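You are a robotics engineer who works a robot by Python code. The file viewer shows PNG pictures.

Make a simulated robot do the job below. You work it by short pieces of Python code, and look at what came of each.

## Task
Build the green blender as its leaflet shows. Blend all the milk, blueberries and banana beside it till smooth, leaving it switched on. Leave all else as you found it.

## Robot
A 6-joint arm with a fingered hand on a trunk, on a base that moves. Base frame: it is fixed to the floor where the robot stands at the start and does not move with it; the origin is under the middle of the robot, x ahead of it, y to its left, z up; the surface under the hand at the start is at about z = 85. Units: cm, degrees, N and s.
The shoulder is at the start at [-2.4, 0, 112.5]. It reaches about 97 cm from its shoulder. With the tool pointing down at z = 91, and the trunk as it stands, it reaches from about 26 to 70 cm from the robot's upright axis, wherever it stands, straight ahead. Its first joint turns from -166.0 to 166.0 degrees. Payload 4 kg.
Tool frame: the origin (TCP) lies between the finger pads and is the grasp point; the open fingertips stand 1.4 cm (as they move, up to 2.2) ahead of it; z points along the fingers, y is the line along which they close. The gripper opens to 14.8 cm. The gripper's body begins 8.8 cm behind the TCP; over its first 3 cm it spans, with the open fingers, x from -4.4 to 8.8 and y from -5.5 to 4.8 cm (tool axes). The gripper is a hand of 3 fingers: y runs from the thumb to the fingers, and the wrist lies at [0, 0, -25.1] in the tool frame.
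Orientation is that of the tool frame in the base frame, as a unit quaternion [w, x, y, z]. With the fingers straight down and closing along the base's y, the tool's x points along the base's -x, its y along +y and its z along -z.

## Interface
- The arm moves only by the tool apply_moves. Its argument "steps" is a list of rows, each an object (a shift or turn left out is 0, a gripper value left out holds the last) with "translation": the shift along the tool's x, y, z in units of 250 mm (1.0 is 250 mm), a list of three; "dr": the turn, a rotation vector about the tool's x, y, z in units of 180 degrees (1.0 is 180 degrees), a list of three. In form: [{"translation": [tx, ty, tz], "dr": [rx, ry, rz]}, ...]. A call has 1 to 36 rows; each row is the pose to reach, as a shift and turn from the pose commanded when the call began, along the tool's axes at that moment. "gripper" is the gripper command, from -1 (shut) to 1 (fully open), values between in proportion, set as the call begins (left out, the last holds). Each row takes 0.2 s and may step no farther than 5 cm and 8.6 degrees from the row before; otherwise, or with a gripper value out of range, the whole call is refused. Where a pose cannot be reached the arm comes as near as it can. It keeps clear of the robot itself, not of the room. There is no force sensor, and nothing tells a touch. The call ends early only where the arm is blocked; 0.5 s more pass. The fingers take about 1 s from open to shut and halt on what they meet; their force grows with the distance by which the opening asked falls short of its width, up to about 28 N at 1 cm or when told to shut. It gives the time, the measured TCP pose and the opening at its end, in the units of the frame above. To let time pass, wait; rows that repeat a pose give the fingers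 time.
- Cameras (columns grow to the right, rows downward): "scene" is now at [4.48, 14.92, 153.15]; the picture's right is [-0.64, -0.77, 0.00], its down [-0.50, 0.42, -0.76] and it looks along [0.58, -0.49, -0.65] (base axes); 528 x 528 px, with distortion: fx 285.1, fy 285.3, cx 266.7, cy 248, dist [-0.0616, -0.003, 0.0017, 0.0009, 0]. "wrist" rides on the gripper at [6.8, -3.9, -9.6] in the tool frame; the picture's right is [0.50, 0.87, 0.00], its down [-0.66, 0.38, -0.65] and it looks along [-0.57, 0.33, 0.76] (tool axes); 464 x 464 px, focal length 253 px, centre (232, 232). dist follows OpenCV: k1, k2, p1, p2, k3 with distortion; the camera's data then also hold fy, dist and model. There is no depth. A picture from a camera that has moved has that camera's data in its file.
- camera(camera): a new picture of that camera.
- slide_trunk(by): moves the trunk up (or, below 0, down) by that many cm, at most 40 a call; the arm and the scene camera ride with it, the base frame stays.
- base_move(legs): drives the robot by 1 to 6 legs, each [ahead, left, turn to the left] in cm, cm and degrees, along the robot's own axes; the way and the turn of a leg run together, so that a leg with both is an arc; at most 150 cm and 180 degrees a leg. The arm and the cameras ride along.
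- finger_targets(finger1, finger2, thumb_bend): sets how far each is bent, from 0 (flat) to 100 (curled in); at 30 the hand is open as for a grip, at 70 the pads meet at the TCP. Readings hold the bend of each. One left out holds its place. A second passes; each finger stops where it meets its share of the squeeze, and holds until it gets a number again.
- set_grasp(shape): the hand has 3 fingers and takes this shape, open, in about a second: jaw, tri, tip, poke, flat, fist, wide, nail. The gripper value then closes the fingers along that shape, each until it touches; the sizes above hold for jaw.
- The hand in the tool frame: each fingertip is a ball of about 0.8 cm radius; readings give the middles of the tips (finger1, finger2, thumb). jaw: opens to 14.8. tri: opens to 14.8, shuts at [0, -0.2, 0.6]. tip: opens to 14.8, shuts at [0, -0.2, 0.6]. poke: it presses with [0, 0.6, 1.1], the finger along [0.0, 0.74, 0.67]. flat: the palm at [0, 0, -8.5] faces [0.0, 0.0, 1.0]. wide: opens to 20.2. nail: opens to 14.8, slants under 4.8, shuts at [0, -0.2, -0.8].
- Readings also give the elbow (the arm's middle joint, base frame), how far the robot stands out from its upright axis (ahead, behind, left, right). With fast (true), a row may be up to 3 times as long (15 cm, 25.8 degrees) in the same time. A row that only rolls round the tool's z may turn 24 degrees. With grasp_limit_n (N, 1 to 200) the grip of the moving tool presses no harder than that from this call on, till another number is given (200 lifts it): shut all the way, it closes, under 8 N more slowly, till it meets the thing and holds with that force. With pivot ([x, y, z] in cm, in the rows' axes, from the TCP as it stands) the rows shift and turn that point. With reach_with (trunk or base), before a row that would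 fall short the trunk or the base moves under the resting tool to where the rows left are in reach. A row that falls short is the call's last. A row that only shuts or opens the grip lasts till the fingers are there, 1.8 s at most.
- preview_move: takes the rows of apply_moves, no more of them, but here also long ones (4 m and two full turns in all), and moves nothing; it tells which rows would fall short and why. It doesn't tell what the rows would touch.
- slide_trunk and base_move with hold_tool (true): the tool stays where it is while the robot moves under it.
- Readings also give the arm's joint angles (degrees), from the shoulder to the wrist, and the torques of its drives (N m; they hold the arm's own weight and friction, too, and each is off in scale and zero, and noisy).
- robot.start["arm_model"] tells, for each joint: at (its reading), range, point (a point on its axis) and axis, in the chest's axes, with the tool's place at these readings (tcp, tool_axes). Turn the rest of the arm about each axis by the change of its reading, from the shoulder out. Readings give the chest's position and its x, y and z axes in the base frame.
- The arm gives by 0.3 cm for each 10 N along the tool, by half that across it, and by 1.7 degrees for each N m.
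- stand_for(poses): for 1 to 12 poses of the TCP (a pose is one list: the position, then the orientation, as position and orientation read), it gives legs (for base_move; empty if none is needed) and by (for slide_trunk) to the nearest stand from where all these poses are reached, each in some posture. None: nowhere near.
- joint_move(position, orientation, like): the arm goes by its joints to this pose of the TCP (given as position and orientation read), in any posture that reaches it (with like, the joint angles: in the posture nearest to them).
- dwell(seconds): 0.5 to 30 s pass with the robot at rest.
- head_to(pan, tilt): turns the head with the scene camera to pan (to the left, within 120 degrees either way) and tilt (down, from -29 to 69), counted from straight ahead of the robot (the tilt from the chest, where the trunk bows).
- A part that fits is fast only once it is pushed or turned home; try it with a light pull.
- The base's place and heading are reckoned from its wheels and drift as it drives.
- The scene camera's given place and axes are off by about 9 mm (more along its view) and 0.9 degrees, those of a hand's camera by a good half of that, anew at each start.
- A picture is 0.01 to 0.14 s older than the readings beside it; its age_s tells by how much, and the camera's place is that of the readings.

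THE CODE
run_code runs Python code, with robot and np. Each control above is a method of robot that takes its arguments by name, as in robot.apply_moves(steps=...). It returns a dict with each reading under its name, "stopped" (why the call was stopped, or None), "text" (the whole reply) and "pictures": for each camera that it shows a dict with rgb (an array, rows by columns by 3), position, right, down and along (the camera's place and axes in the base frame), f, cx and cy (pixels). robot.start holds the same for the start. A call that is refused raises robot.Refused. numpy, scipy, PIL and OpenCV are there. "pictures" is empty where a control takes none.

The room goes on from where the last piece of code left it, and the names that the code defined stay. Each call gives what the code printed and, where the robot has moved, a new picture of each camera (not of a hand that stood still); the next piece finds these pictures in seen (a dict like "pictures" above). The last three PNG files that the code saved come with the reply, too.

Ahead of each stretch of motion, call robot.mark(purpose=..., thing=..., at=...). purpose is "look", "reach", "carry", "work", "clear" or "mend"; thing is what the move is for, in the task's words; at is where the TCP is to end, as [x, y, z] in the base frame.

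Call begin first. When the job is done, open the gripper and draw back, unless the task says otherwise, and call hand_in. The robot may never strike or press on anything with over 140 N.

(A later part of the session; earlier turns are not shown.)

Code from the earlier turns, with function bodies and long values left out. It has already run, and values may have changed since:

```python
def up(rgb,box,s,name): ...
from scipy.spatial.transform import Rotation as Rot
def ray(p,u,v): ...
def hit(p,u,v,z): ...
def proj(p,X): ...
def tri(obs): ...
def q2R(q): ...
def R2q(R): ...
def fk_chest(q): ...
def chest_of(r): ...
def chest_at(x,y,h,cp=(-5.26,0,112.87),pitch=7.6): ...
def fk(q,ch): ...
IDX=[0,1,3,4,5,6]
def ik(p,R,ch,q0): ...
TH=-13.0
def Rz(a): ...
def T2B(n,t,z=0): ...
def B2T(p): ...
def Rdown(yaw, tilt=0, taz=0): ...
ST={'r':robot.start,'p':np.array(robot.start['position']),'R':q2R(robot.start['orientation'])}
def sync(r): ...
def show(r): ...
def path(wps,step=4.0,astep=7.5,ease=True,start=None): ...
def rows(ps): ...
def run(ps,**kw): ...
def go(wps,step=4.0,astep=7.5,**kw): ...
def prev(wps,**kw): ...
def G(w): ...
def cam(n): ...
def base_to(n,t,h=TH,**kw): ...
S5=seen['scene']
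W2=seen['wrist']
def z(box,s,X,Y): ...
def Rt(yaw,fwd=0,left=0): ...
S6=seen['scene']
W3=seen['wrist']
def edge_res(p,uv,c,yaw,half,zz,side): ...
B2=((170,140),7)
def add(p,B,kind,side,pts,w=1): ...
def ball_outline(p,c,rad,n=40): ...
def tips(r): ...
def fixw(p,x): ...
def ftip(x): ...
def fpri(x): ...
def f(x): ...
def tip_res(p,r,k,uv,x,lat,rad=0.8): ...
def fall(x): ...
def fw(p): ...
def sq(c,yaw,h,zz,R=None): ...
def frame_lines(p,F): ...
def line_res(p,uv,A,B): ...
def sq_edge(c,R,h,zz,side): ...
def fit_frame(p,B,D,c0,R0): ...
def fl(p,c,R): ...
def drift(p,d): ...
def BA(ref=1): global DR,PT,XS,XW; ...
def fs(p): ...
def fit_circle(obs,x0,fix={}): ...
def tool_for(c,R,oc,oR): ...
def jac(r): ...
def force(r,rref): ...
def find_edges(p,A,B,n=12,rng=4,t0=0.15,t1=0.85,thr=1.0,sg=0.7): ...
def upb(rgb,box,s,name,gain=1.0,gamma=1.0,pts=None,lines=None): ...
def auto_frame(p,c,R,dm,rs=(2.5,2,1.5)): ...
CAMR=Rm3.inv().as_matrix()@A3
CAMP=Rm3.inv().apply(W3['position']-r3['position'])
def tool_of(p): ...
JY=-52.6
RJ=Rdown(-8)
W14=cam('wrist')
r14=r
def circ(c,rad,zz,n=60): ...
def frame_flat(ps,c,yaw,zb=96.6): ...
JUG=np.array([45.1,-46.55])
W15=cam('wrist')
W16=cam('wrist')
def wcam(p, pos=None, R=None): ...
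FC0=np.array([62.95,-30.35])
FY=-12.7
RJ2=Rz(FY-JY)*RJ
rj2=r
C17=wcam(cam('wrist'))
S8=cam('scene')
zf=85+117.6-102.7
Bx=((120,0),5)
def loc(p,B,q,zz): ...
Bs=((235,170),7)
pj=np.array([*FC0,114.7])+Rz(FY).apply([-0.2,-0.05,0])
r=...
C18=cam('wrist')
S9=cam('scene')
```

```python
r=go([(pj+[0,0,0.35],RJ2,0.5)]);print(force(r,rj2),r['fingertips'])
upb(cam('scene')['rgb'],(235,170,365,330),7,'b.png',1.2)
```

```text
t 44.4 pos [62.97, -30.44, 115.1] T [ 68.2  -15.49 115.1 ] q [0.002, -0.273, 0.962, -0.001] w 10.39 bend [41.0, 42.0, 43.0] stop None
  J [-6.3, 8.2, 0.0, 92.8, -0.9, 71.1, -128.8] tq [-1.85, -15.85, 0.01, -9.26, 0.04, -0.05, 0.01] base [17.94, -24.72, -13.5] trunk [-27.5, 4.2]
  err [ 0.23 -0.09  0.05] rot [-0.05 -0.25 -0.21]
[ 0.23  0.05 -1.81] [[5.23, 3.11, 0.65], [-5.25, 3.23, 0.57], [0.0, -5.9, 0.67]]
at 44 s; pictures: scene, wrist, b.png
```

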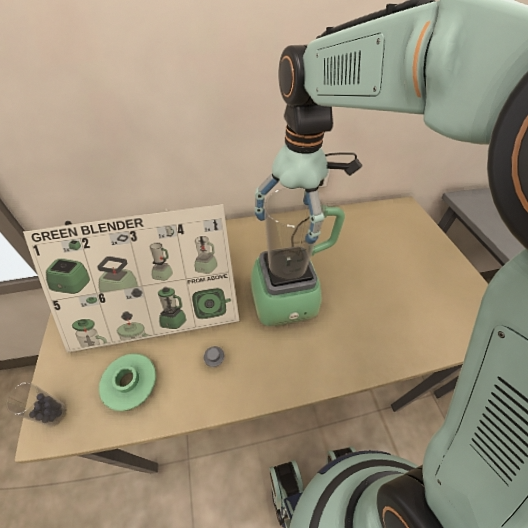

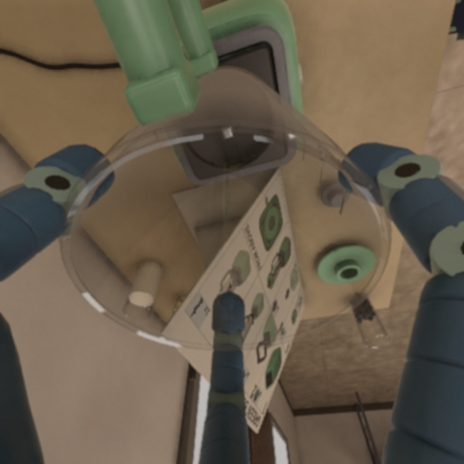

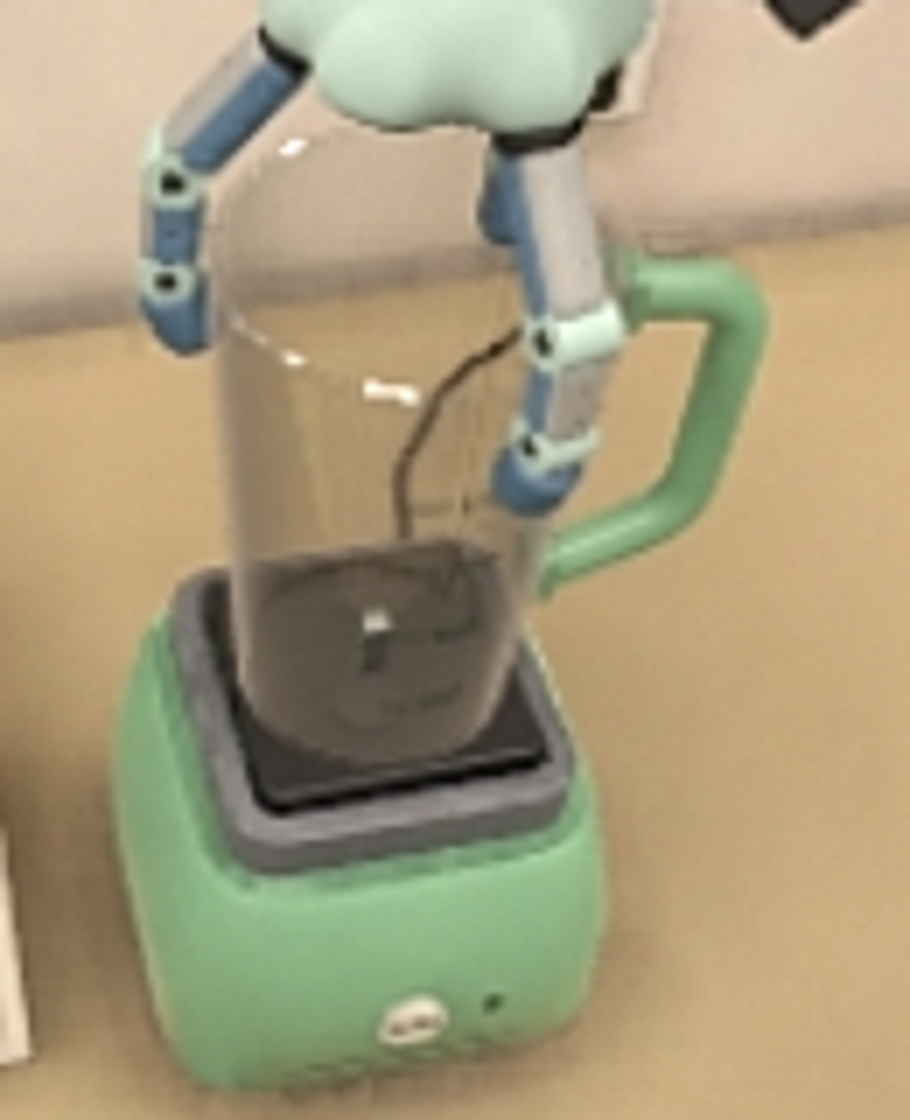

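```python
robot.mark(purpose='carry',thing='jug',at=pj.tolist())
r=go([(pj+[0,0,-0.25],RJ2,0.3)])
robot.mark(purpose='clear',thing='jug',at=(pj+[0,0,12]).tolist())
p_=pj+[0,0,-0.25]
r=run([(p_,RJ2),(p_+[0,0,.2],RJ2)]+path([(pj+[0,0,3],RJ2,1.5),(pj+[0,0,9],RJ2,3)],start=(p_+[0,0,.2],RJ2)),gripper=G(13.5))
C19=wcam(cam('wrist'));S10=cam('scene')
upb(C19['rgb'],(60,0,400,400),2.8,'a.png',1.6)
upb(S10['rgb'],(235,170,365,330),7,'b.png',1.2)
```

```text
t 45.1 pos [62.9, -30.46, 114.75] T [ 68.14 -15.53 114.75] q [0.002, -0.273, 0.962, -0.001] w 10.38 bend [41.0, 42.0, 43.0] stop None
  J [-6.2, 8.5, 0.0, 93.1, -0.8, 70.7, -128.9] tq [-1.83, -13.11, -0.03, -7.64, 0.31, 0.14, -0.05] base [17.94, -24.73, -13.5] trunk [-27.5, 4.2]
  err [ 0.16 -0.11  0.3 ] rot [-0.05 -0.25 -0.21]
t 47.8 pos [62.84, -30.49, 123.64] T [ 68.09 -15.57 123.64] q [0.002, -0.274, 0.962, -0.002] w 13.63 bend [33.0, 33.0, 33.0] stop None
  J [-6.3, 6.8, 0.0, 80.4, -0.9, 84.9, -128.9] tq [-0.96, -12.96, 0.34, -7.9, 0.09, -0.06, 0.01] base [17.94, -24.72, -13.5] trunk [-27.5, 4.2]
  err [ 0.1  -0.14 -0.06] rot [-0.16 -0.28 -0.1 ]
at 48 s; pictures: scene, wrist, a.png, b.png
```

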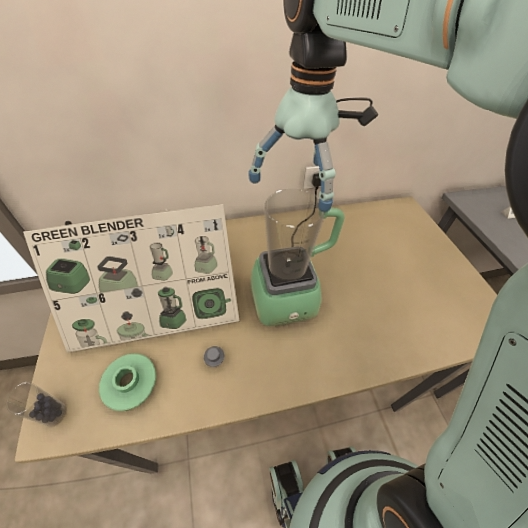

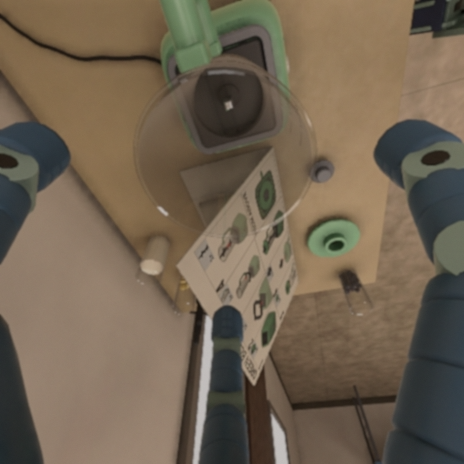

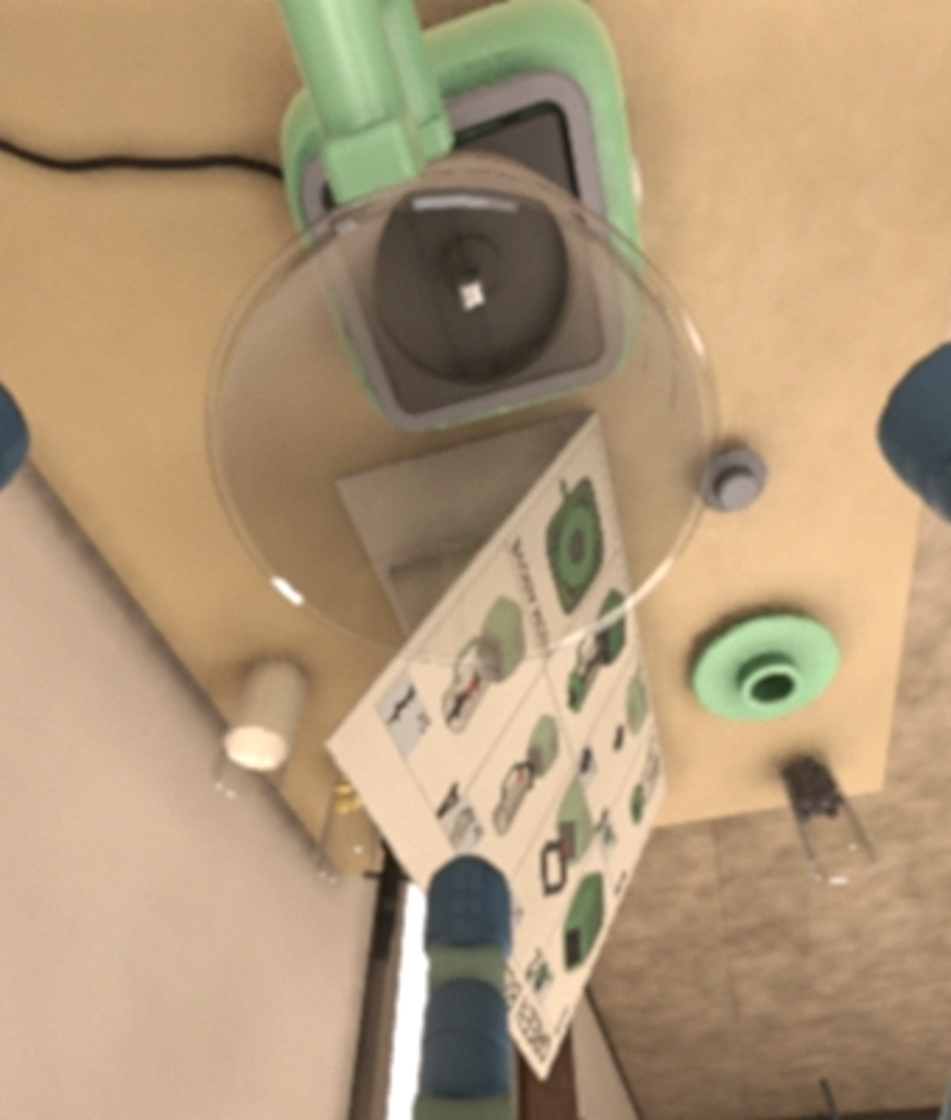

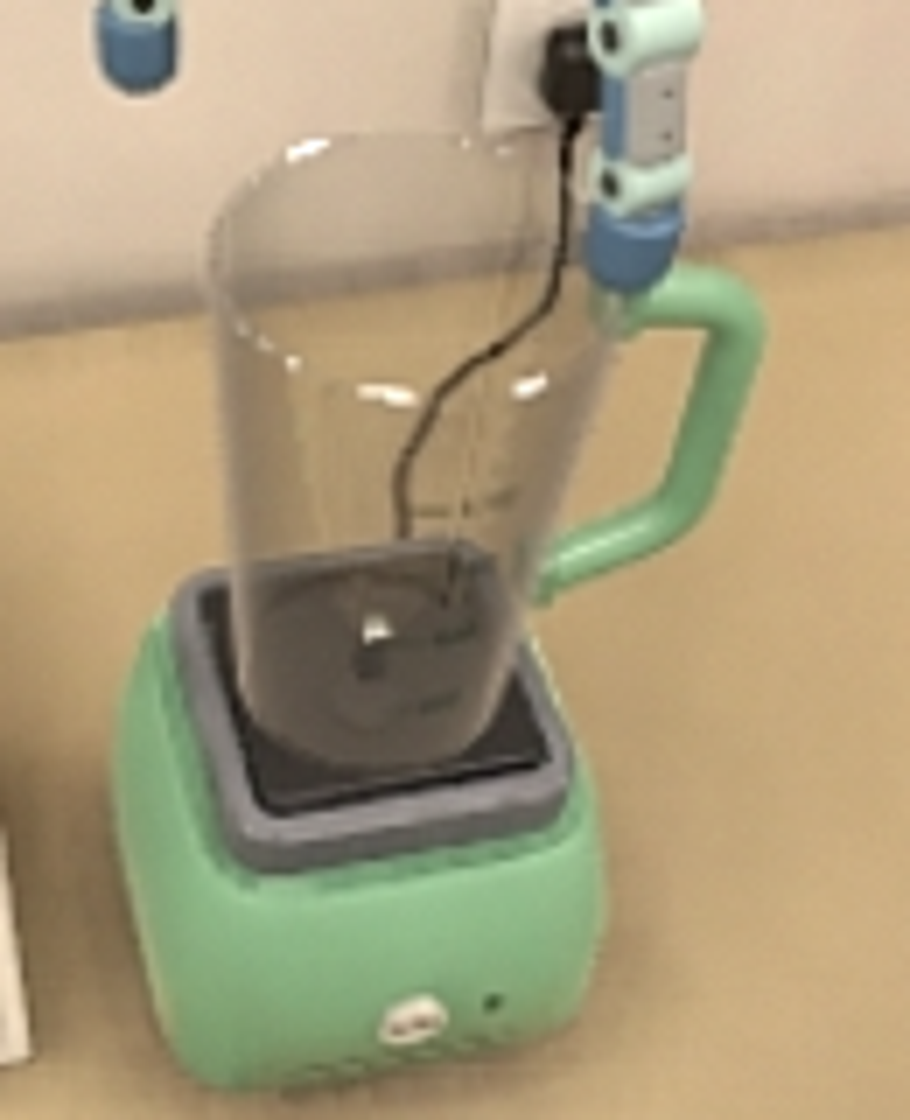

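```python
Bc=((60,0),2.8)
rim=[(C19,z(*Bc,*q)) for q in [(206,430),(235,305),(330,205),(470,170),(600,215),(690,320),(720,420),(690,545),(600,635),(470,668),(350,645),(250,560)]]
JR=fit_circle(rim,[63,-30,117.1,5.7],{3:5.75});JR=fit_circle(rim,[63,-30,117.1,5.7],{2:117.1})
print('pin',hit(C19,*z(*Bc,472,294),101.45),tri([(C19,*z(*Bc,472,294)),(fs(S10),*z((235,170),7,375,629))]))
X,e=tri([(C19,*z(*Bc,256,747)),(fw(W14),*z((0,0),2.4,716,884)),(fw(W3),347,276),(fw(W2),*z(*B2,578,832))]);print('milk top',X,B2T(X),e)
upb(C19['rgb'],(120,225,230,335),10,'a.png',1.6)
upb(C19['rgb'],(290,140,400,330),6,'b.png',1.6)
upb(W15['rgb'],(280,360,370,440),11,'c.png',1.6)
```

```text
circle [ 62.83 -30.5  117.4    5.75] T [ 68.08 -15.58 117.4 ] 0.07
circle [ 62.91 -30.37 117.1    5.87] T [ 68.13 -15.44 117.1 ] 0.07
pin [ 62.93 -30.4  101.45] (array([ 62.89, -30.42, 101.34]), [0.06, 0.06])
milk top [95.9  -7.36 93.52] [95.1  14.41 93.52] [0.16, 0.2, 0.14, 0.23]
at 48 s; pictures: a.png, b.png, c.png
```

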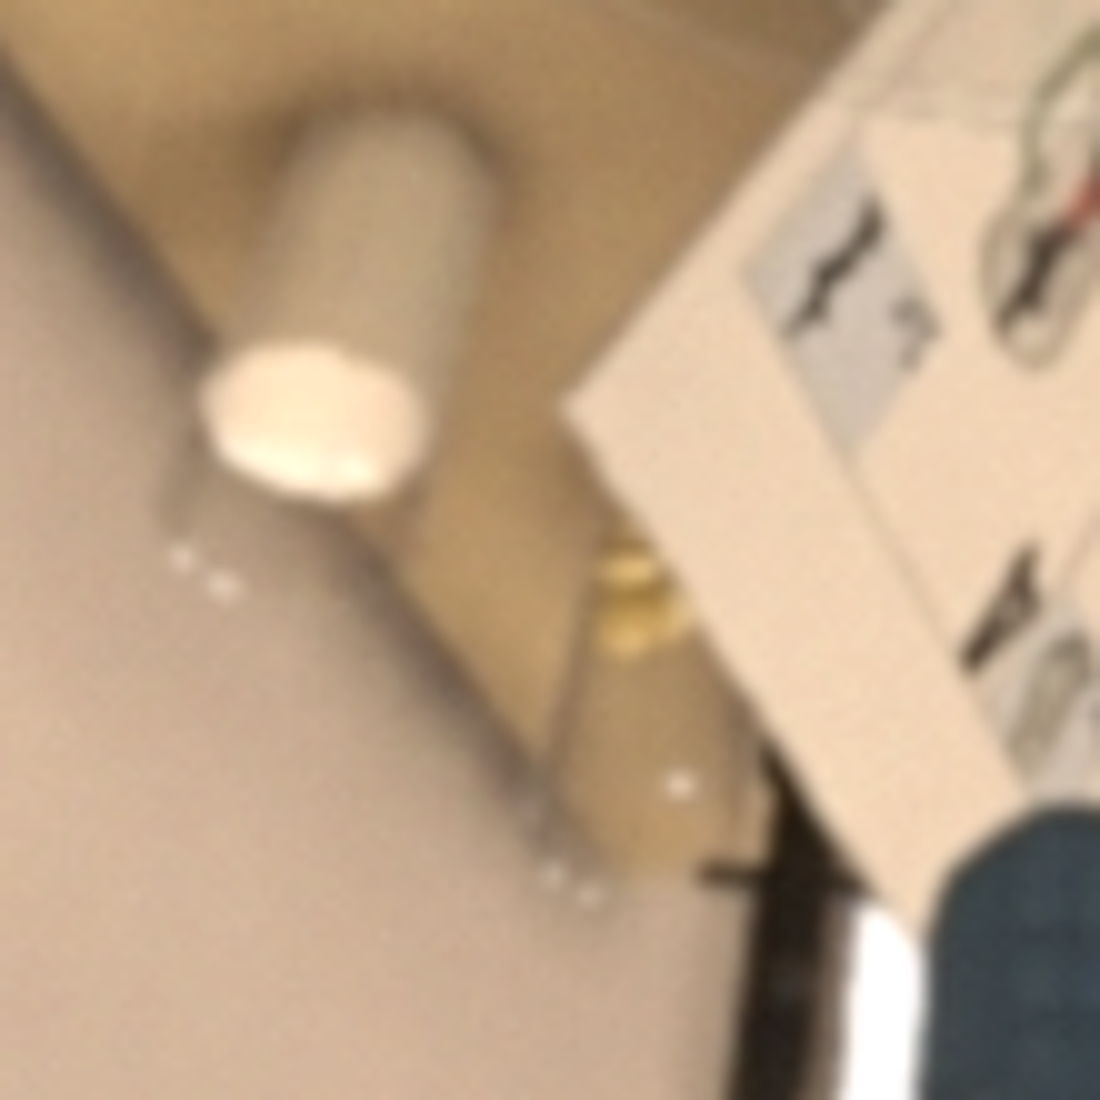

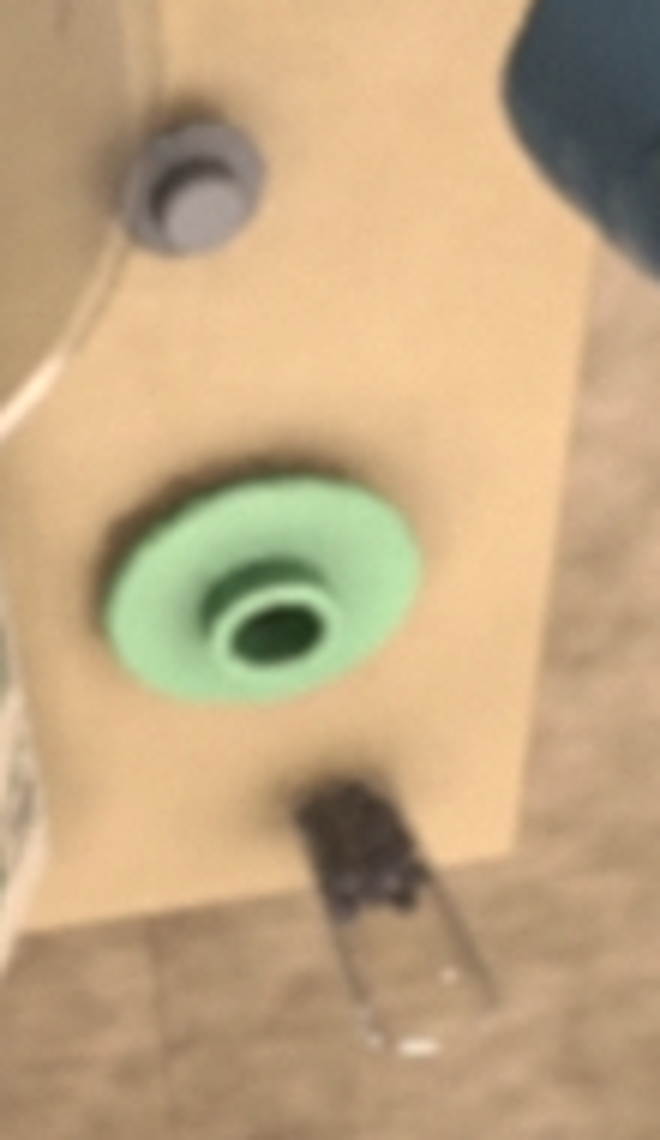

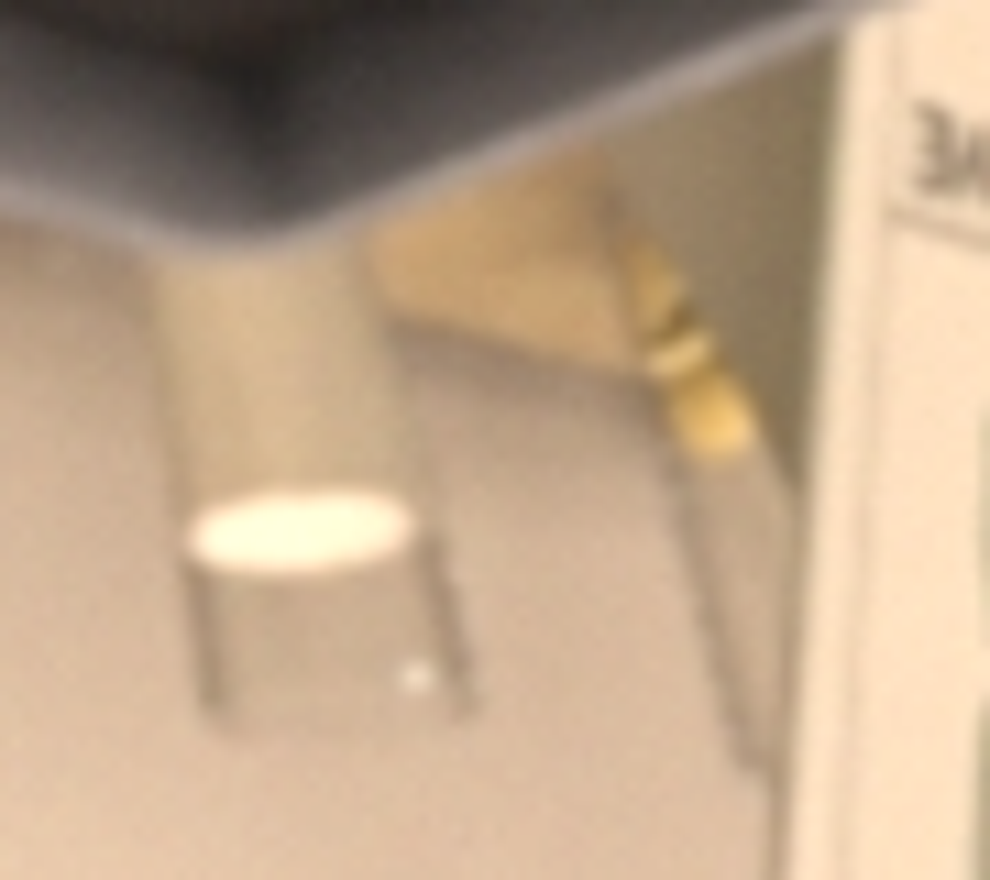

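```python
robot.mark(purpose='reach',thing='blade',at=T2B(93,39,102).tolist())
r=base_to(26,15)
r=robot.head_to(pan=-22,tilt=45)
S11=cam('scene');C20=wcam(cam('wrist'))
def RT(yawT,tilt=0,tazT=0): return Rdown(yawT+TH,tilt,tazT+TH)
r=go([(T2B(88,19,120),RT(45,10,15))],gripper=G(7))
C21=wcam(cam('wrist'));S12=cam('scene')
upb(C21['rgb'],(0,0,464,464),2.4,'a.png',1.6)
upb(S11['rgb'],(0,0,528,528),2,'b.png')
```

```text
t 51.7 pos [73.43, 3.71, 123.68] T [ 70.71  20.13 123.68] q [0.002, -0.278, 0.961, -0.001] w 13.63 bend [33.0, 33.0, 33.0] stop None
  J [-6.3, 6.8, 0.0, 80.4, -0.9, 84.9, -129.0] tq [-1.57, -12.85, 0.42, -7.06, 0.04, -0.14, 0.06] base [28.49, 9.28, -13.0] trunk [-27.5, 4.2]
  base T [25.7 15.5  0. ] [52.0, 27.8, 34.9, 26.0]
t 55.0 pos [90.18, -1.47, 120.2] T [ 88.2   18.85 120.2 ] q [0.085, -0.276, 0.957, -0.021] w 6.94 bend [51.0, 51.0, 51.0] stop None
  J [-2.3, 31.4, 0.0, 48.2, 1.9, 83.0, -132.8] tq [-0.98, -20.06, 0.17, -7.49, 0.03, -0.3, 0.11] base [28.49, 9.3, -13.0] trunk [-27.5, 4.2]
  err [ 0.16 -0.19  0.2 ] rot [ 0.01 -0.05  0.18]
at 55 s; pictures: scene, wrist, a.png, b.png
```

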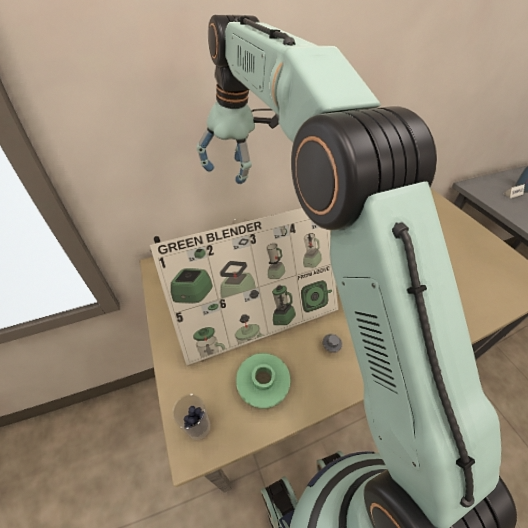

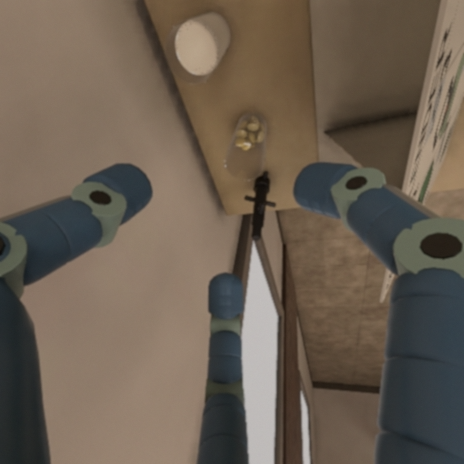

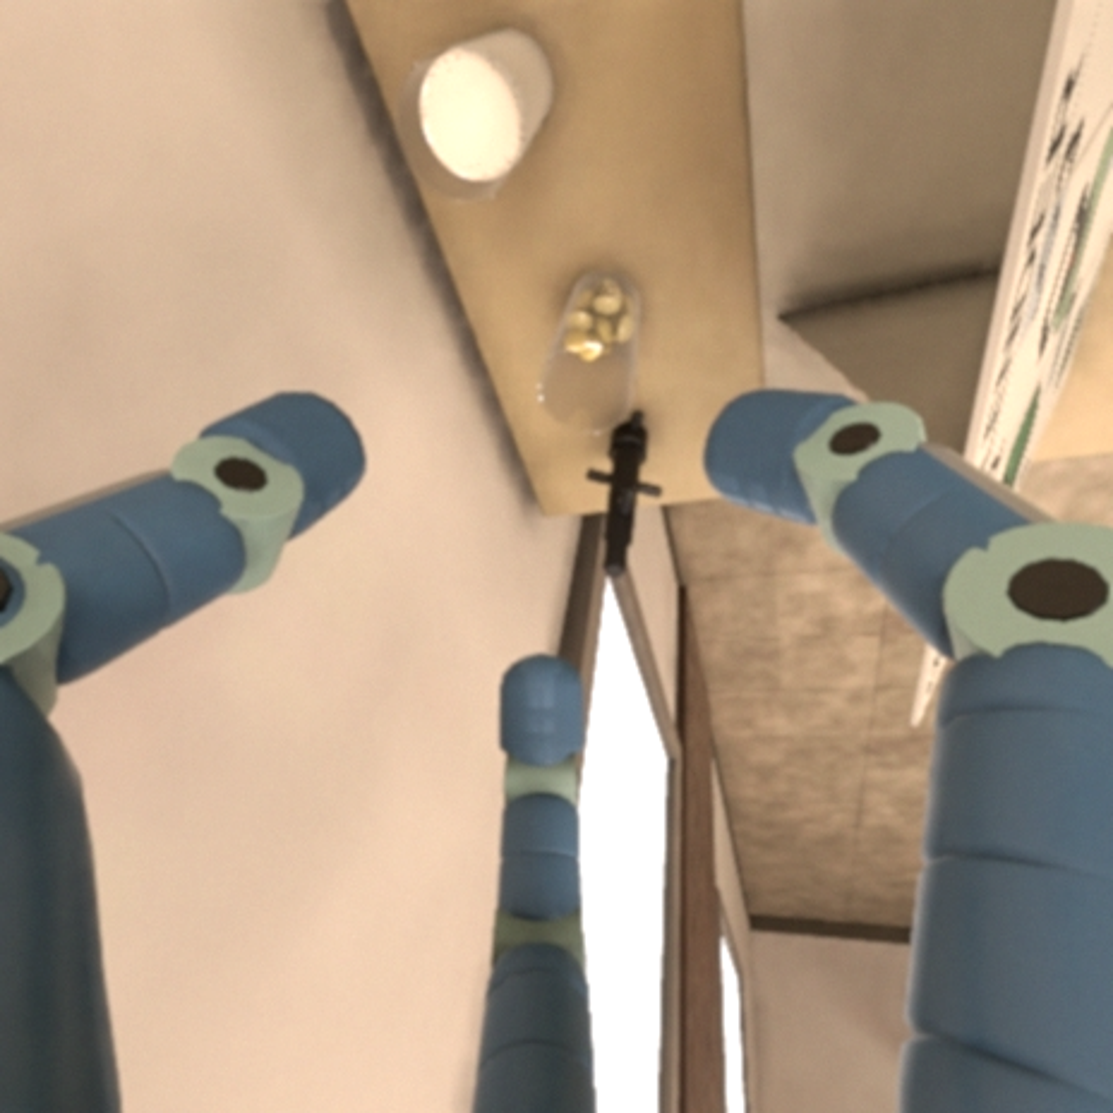

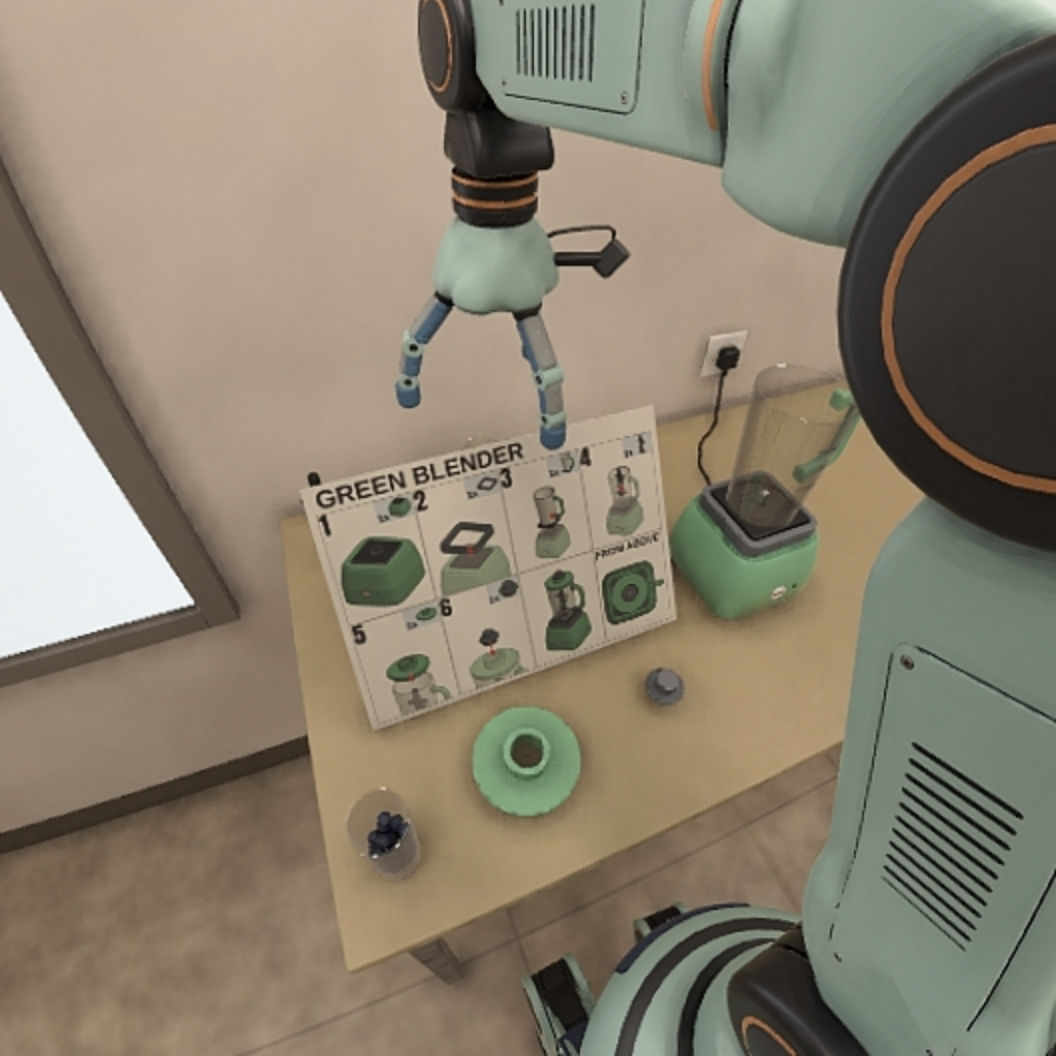

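```python
upb(C21['rgb'],(210,100,300,250),8,'a.png',2.0,0.8)
upb(C21['rgb'],(155,0,245,95),11,'b.png',1.3)
upb(S11['rgb'],(135,160,445,450),3.6,'c.png',1.1,pts=[proj(fs(S11),PT[k])[0] for k in ('TL','TR','BL','BR','cap','lid')]+[proj(fs(S11),[62.9,-30.4,101.4])[0]])
```

```text
at 55 s; pictures: a.png, b.png, c.png
```

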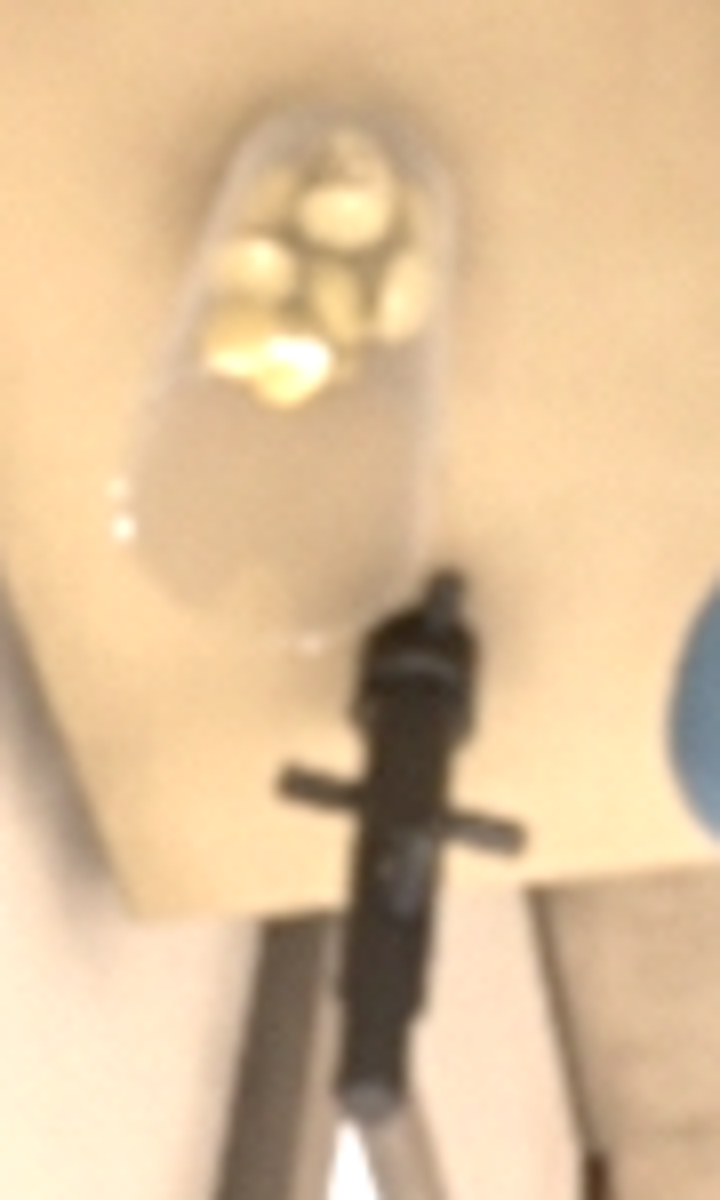

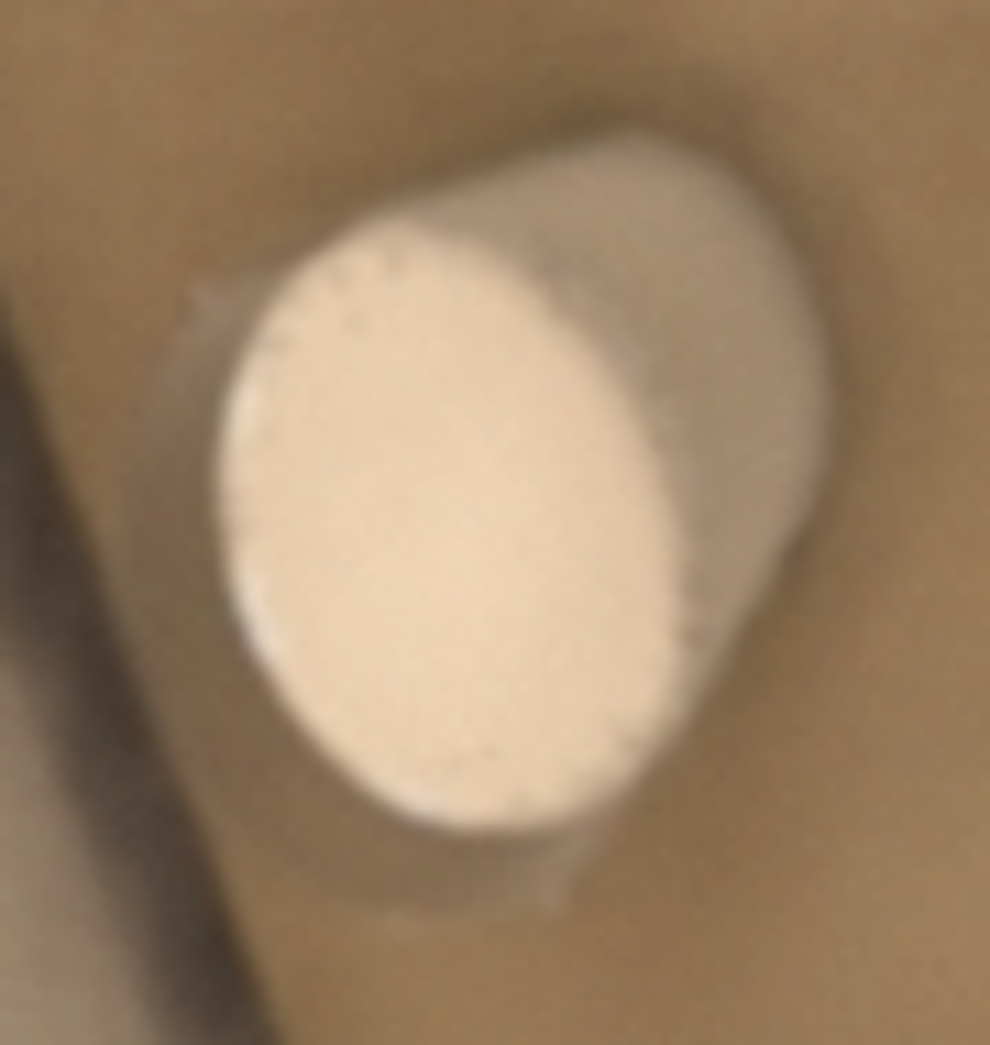

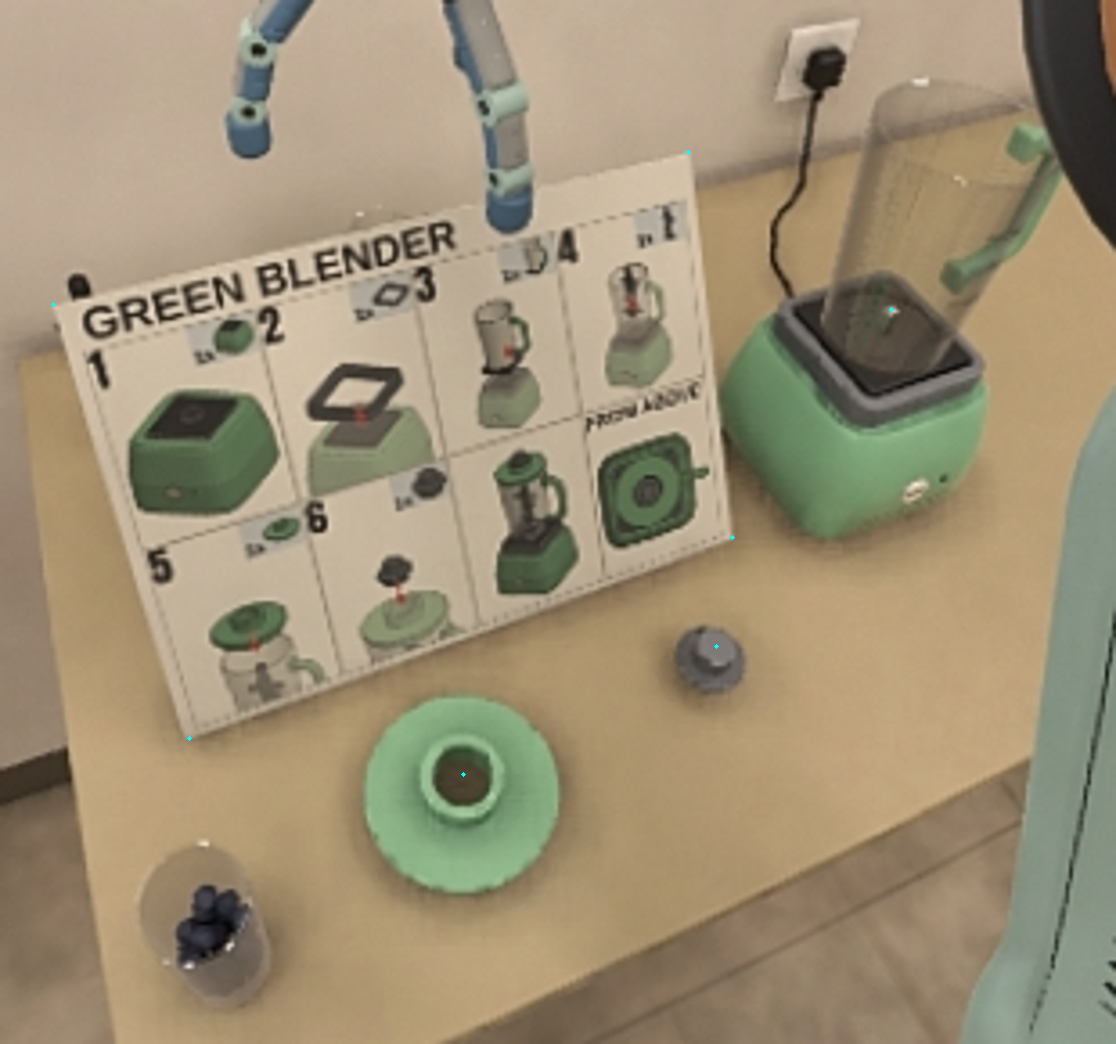

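```python
Ba=((210,100),8);Bb=((155,0),11);Bcc=((135,160),3.6)
BT,e=tri([(C21,*z(*Ba,372,1100)),(fs(S11),*z(*Bcc,78,279)),(fs(S5),68.3,222.3)]);print('blade top',BT,B2T(BT),e)
def on_axis(p,uv,c):
    o,d=ray(p,*uv);k=((np.array(c[:2])-o[:2])@d[:2])/(d[:2]@d[:2]);X=o+k*d;return X[2].round(2),np.linalg.norm(X[:2]-c[:2]).round(2)
for n,q in dict(cross=(402,810),hubtop=(413,700),hub=(418,660),step=(382,1010)).items(): print(n,on_axis(C21,z(*Ba,*q),BT))
zc=on_axis(C21,z(*Ba,402,810),BT)[0]
a,b=[hit(C21,*z(*Ba,*q),zc) for q in [(280,778),(526,843)]];print('wing',a,b,np.linalg.norm(a-b),np.degrees(np.arctan2(*(a-b)[[1,0]])))
for n,(q1,q2,zz) in dict(hub=((358,690),(475,700),87.5),shaft=((348,900),(435,905),97),top=((341,1070),(405,1075),101.5)).items(): print(n,np.linalg.norm(hit(C21,*z(*Ba,*q1),zz)-hit(C21,*z(*Ba,*q2),zz)))
print('low wing tip',[hit(C21,*z(*Ba,448,575),zz)-BT for zz in (86,87,88,89)])
ms=[(C21,z(*Bb,*q)) for q in [(218,480),(270,300),(400,218),(560,320),(660,480),(685,640),(630,775),(490,832),(350,775),(245,630)]]
MK=fit_circle(ms,[96,-7,93.5,2.5],{2:93.52})
mr=[(C21,z(*Bb,*q)) for q in [(205,292),(135,430),(400,925),(555,905)]]+[(C19,z((120,225),10,*q)) for q in [(182,555),(222,583)]]+[(fw(W3),z((300,200),6,*q)) for q in [(253,650),(420,530)]]
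fit_circle(mr,[96,-7,97,2.7]);fit_circle(mr,[96,-7,97,2.7],{0:MK[0],1:MK[1]})
br=[(C21,z(*Ba,*q)) for q in [(118,488),(123,527),(310,645),(190,625),(415,560)]]+[(C19,z((120,225),10,*q)) for q in [(552,875),(588,893),(680,783)]]+[(fs(S11),z(*Bcc,360,213))]
BN=fit_circle(br,[95,6,98,3])
bb=[(fs(S11),z(*Bcc,*q)) for q in [(204,844),(142,890),(140,920),(185,965),(230,951),(248,905),(170,855)]]+[(C19,z((290,140),6,*q)) for q in [(450,973),(418,1047),(372,1042),(497,1003)]]
BB=fit_circle(bb,[58,29,98,3])
```

```text
blade top [ 98.89  17.31 100.55] [ 92.46  39.11 100.55] [0.09, 0.13, 0.18]
cross (np.float64(91.57), np.float64(0.01))
hubtop (np.float64(87.38), np.float64(0.07))
hub (np.float64(85.71), np.float64(0.06))
step (np.float64(98.04), np.float64(0.07))
wing [101.07  15.48  91.57] [96.68 19.19 91.57] 5.748226802199291 -40.24611786094423
hub 2.779377578533677
shaft 1.730973222366965
top 1.183047483783594
low wing tip [array([ -1.64,  -2.11, -14.55]), array([ -1.94,  -2.66, -13.55]), array([ -2.24,  -3.22, -12.55]), array([ -2.54,  -3.77, -11.55])]
circle [96.1  -6.8  93.52  2.51] T [95.17 14.99 93.52] 0.11
circle [95.64 -6.76 96.72  2.84] T [94.71 14.92 96.72] 0.06
circle [96.1  -6.8  96.48  2.75] T [95.17 14.99 96.48] 0.12
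circle [ 89.37   2.96 103.61   5.46] T [ 86.41  22.99 103.61] 1.02
circle [56.73 27.73 96.35  2.78] T [49.04 39.78 96.35] 0.16
at 55 s; pictures: none, as the robot has not moved
```

```python
br=[(C21,z(*Ba,*q)) for q in [(118,488),(123,527),(310,645),(190,625),(415,560)]]+[(C19,z((120,225),10,*q)) for q in [(552,875),(588,893),(680,783)]]
BN=fit_circle(br,[95,6,97,3])
TC=fw(dict(position=CAMP,right=CAMR[:,0],down=CAMR[:,1],along=CAMR[:,2],f=253.3,cx=232,cy=232))
def thumb_pt(u,v,x=1.0):
    o,d=ray(TC,u,v);return (o+d*(x-o[0])/d[0])[1:]
def f1_pt(u,v,x=1.0):
    o,d=ray(TC,u,v);R=Rz(-120);o=R.apply(o);d=R.apply(d);return (o+d*(-x-o[0])/d[0])[1:]
print('w1.3 thumb r1.7',thumb_pt(165,221),thumb_pt(57,251))
print('w5 r3.3',thumb_pt(126,206),f1_pt(331,191),f1_pt(413.5,246.5))
print('w7 r4.3',thumb_pt(100,197.5),f1_pt(356,183),f1_pt(441,246))
print('w10.3 r6',thumb_pt(53,181),f1_pt(407,168))
print('f1 shut',f1_pt(273,215),f1_pt(346,256.5))
print('open',f1_pt(441,155))
upb(S6['rgb'],(215,95,305,225),8,'a.png',1.1)
```

```text
circle [96.4   7.01 96.49  2.81] T [92.35 28.51 96.49] 0.1
w1.3 thumb r1.7 [-2.73 -1.64] [-4.89 -4.15]
w5 r3.3 [-4.04 -1.68] [-4.75 -1.36] [-5.67 -4.41]
w7 r4.3 [-4.81 -1.78] [-5.49 -1.5 ] [-6.09 -4.61]
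w10.3 r6 [-6.09 -1.89] [-6.79 -1.8 ]
f1 shut [-2.72 -1.3 ] [-4.33 -4.07]
open [-7.6  -1.85]
at 55 s; pictures: a.png
```

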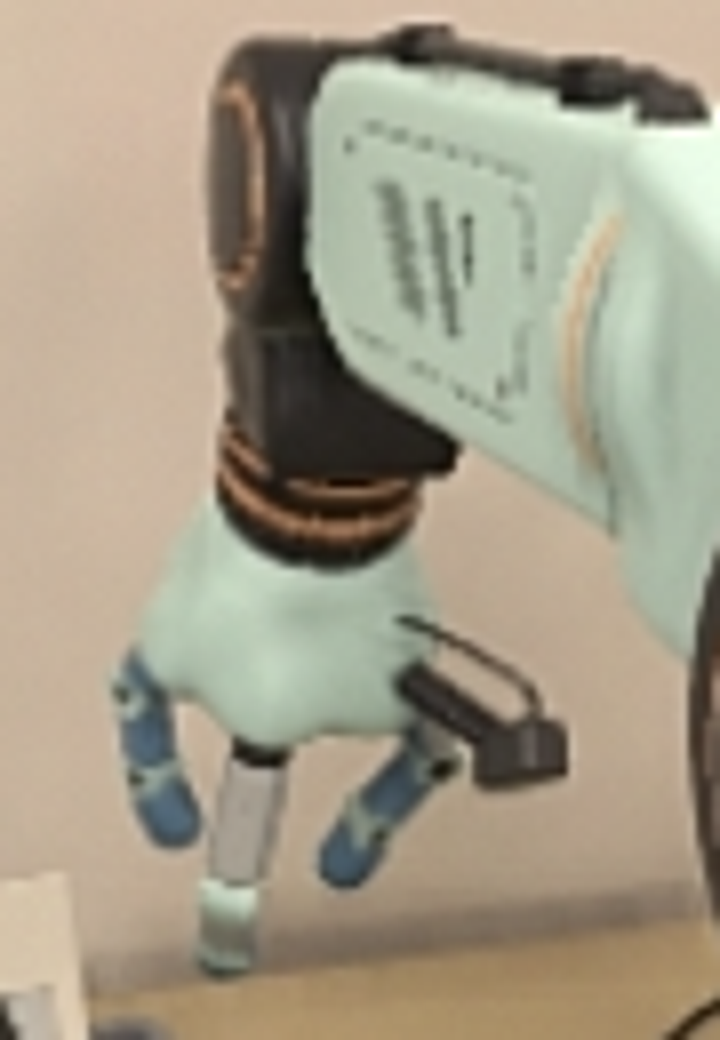

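```python
def chk(ps,every=1,q0=None):
    ch=chest_of(ST['r']);q=np.array(q0 if q0 is not None else ST['r']['joint angles'])
    for i,(p,R) in enumerate(ps):
        q,e=ik(p,R,ch,q)
        if i%every==0 or e>0.05 or i==len(ps)-1: print(i,B2T(p).round(1),q[IDX].round(0),round(e,2),'wrist',B2T(fk(q,ch)[2][5]).round(0))
    return q
RB=RT(-11,7.5,19)
pb=np.array([BT[0],BT[1],99.75])-RB.apply([0,0,0.6])
pre=pb+[-1.2,-0.2,6.5];RBp=RT(-11,11,19)
ps=path([(T2B(89,31,115),RT(15,11,17)),(pre,RBp)])
chk(ps+path([(pb,RB)],step=2,start=ps[-1]),2)
prev([(pre,RBp),(pb,RB)])
```

```text
0 [ 88.2  21.4 119. ] [  -5.   32.   50.    1.   81. -124.] 0.0 wrist [ 84.  20. 144.]
2 [ 88.6  26.2 117. ] [  -9.   33.   50.    0.   78. -108.] 0.0 wrist [ 84.  25. 142.]
4 [ 89.  31. 115.] [-14.  36.  50.  -1.  77. -91.] 0.0 wrist [ 84.  30. 140.]
6 [ 90.1  34.8 110.9] [-17.  41.  47.  -2.  74. -75.] 0.0 wrist [ 86.  33. 136.]
8 [ 91.3  38.6 106.8] [-19.  47.  42.  -3.  73. -59.] 0.0 wrist [ 87.  37. 131.]
10 [ 91.8  38.9 103.6] [-19.  51.  39.  -3.  73. -59.] 0.0 wrist [ 88.  38. 128.]
12 [ 92.4  39.1 100.3] [-19.  56.  34.  -3.  75. -59.] 0.0 wrist [ 89.  38. 125.]
every row is in reach
fingertips at the last pose, as now bent (base frame): [[96.6, 20.8, 99.5], [103.2, 17.7, 100.4], [97.3, 13.4, 99.5]]
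at 55 s; pictures: scene, wrist
```

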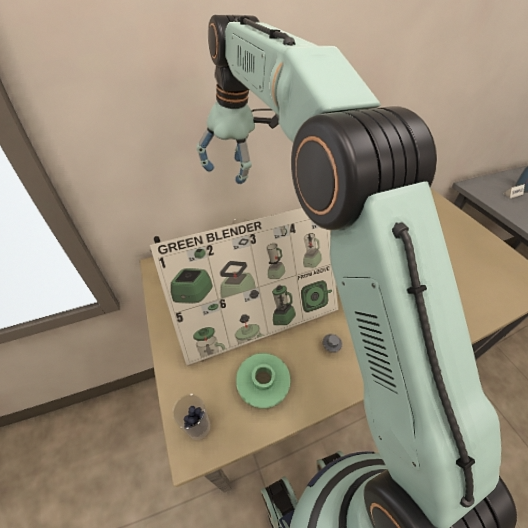

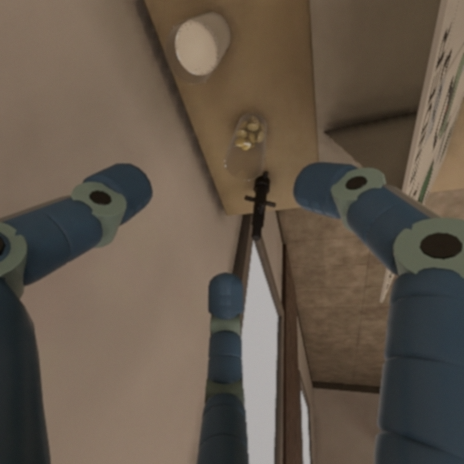

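```python
RB=RT(79,3.5,19);RBp=RT(79,8,19)
pb=np.array([BT[0],BT[1],99.75])-RB.apply([0,0,0.6])
pre=pb+[-0.8,-0.1,5.5]
ps=path([(T2B(89.5,32,114),RT(65,10,17)),(pre,RBp)])
chk(ps+path([(pb,RB)],step=2,start=ps[-1]),3)
r=run(ps,gripper=G(4.5))
C22=wcam(cam('wrist'))
upb(C22['rgb'],(120,30,340,300),4,'a.png',2.0,.8,lines=[proj(C22,[[BT[0],BT[1],85],BT])])
```

```text
0 [ 88.4  22.2 118.5] [  -6.   32.   49.    1.   81. -135.] 0.0 wrist [ 84.  21. 143.]
3 [ 89.5  32.  114. ] [ -15.   38.   46.   -1.   78. -141.] 0.0 wrist [ 85.  31. 139.]
6 [ 91.7  38.8 105.8] [ -20.   53.   32.   -3.   80. -150.] 0.0 wrist [ 88.  38. 131.]
9 [ 92.4  39.1 100.3] [ -19.   67.   12.   -3.   90. -150.] 0.39 wrist [ 91.  38. 125.]
t 56.8 pos [98.28, 17.19, 105.7] T [ 91.89  38.86 105.7 ] q [0.061, -0.545, 0.836, -0.032] w 4.46 bend [58.0, 58.0, 58.0] stop None
  J [-19.6, 53.7, 0.0, 30.2, -2.6, 81.0, -149.7] tq [-2.36, -25.06, -0.34, -6.99, -0.01, -0.29, 0.03] base [28.5, 9.3, -13.0] trunk [-27.5, 4.2]
  err [ 0.23 -0.02 -0.15] rot [-0.12  0.09  0.19]
at 57 s; pictures: scene, wrist, a.png
```

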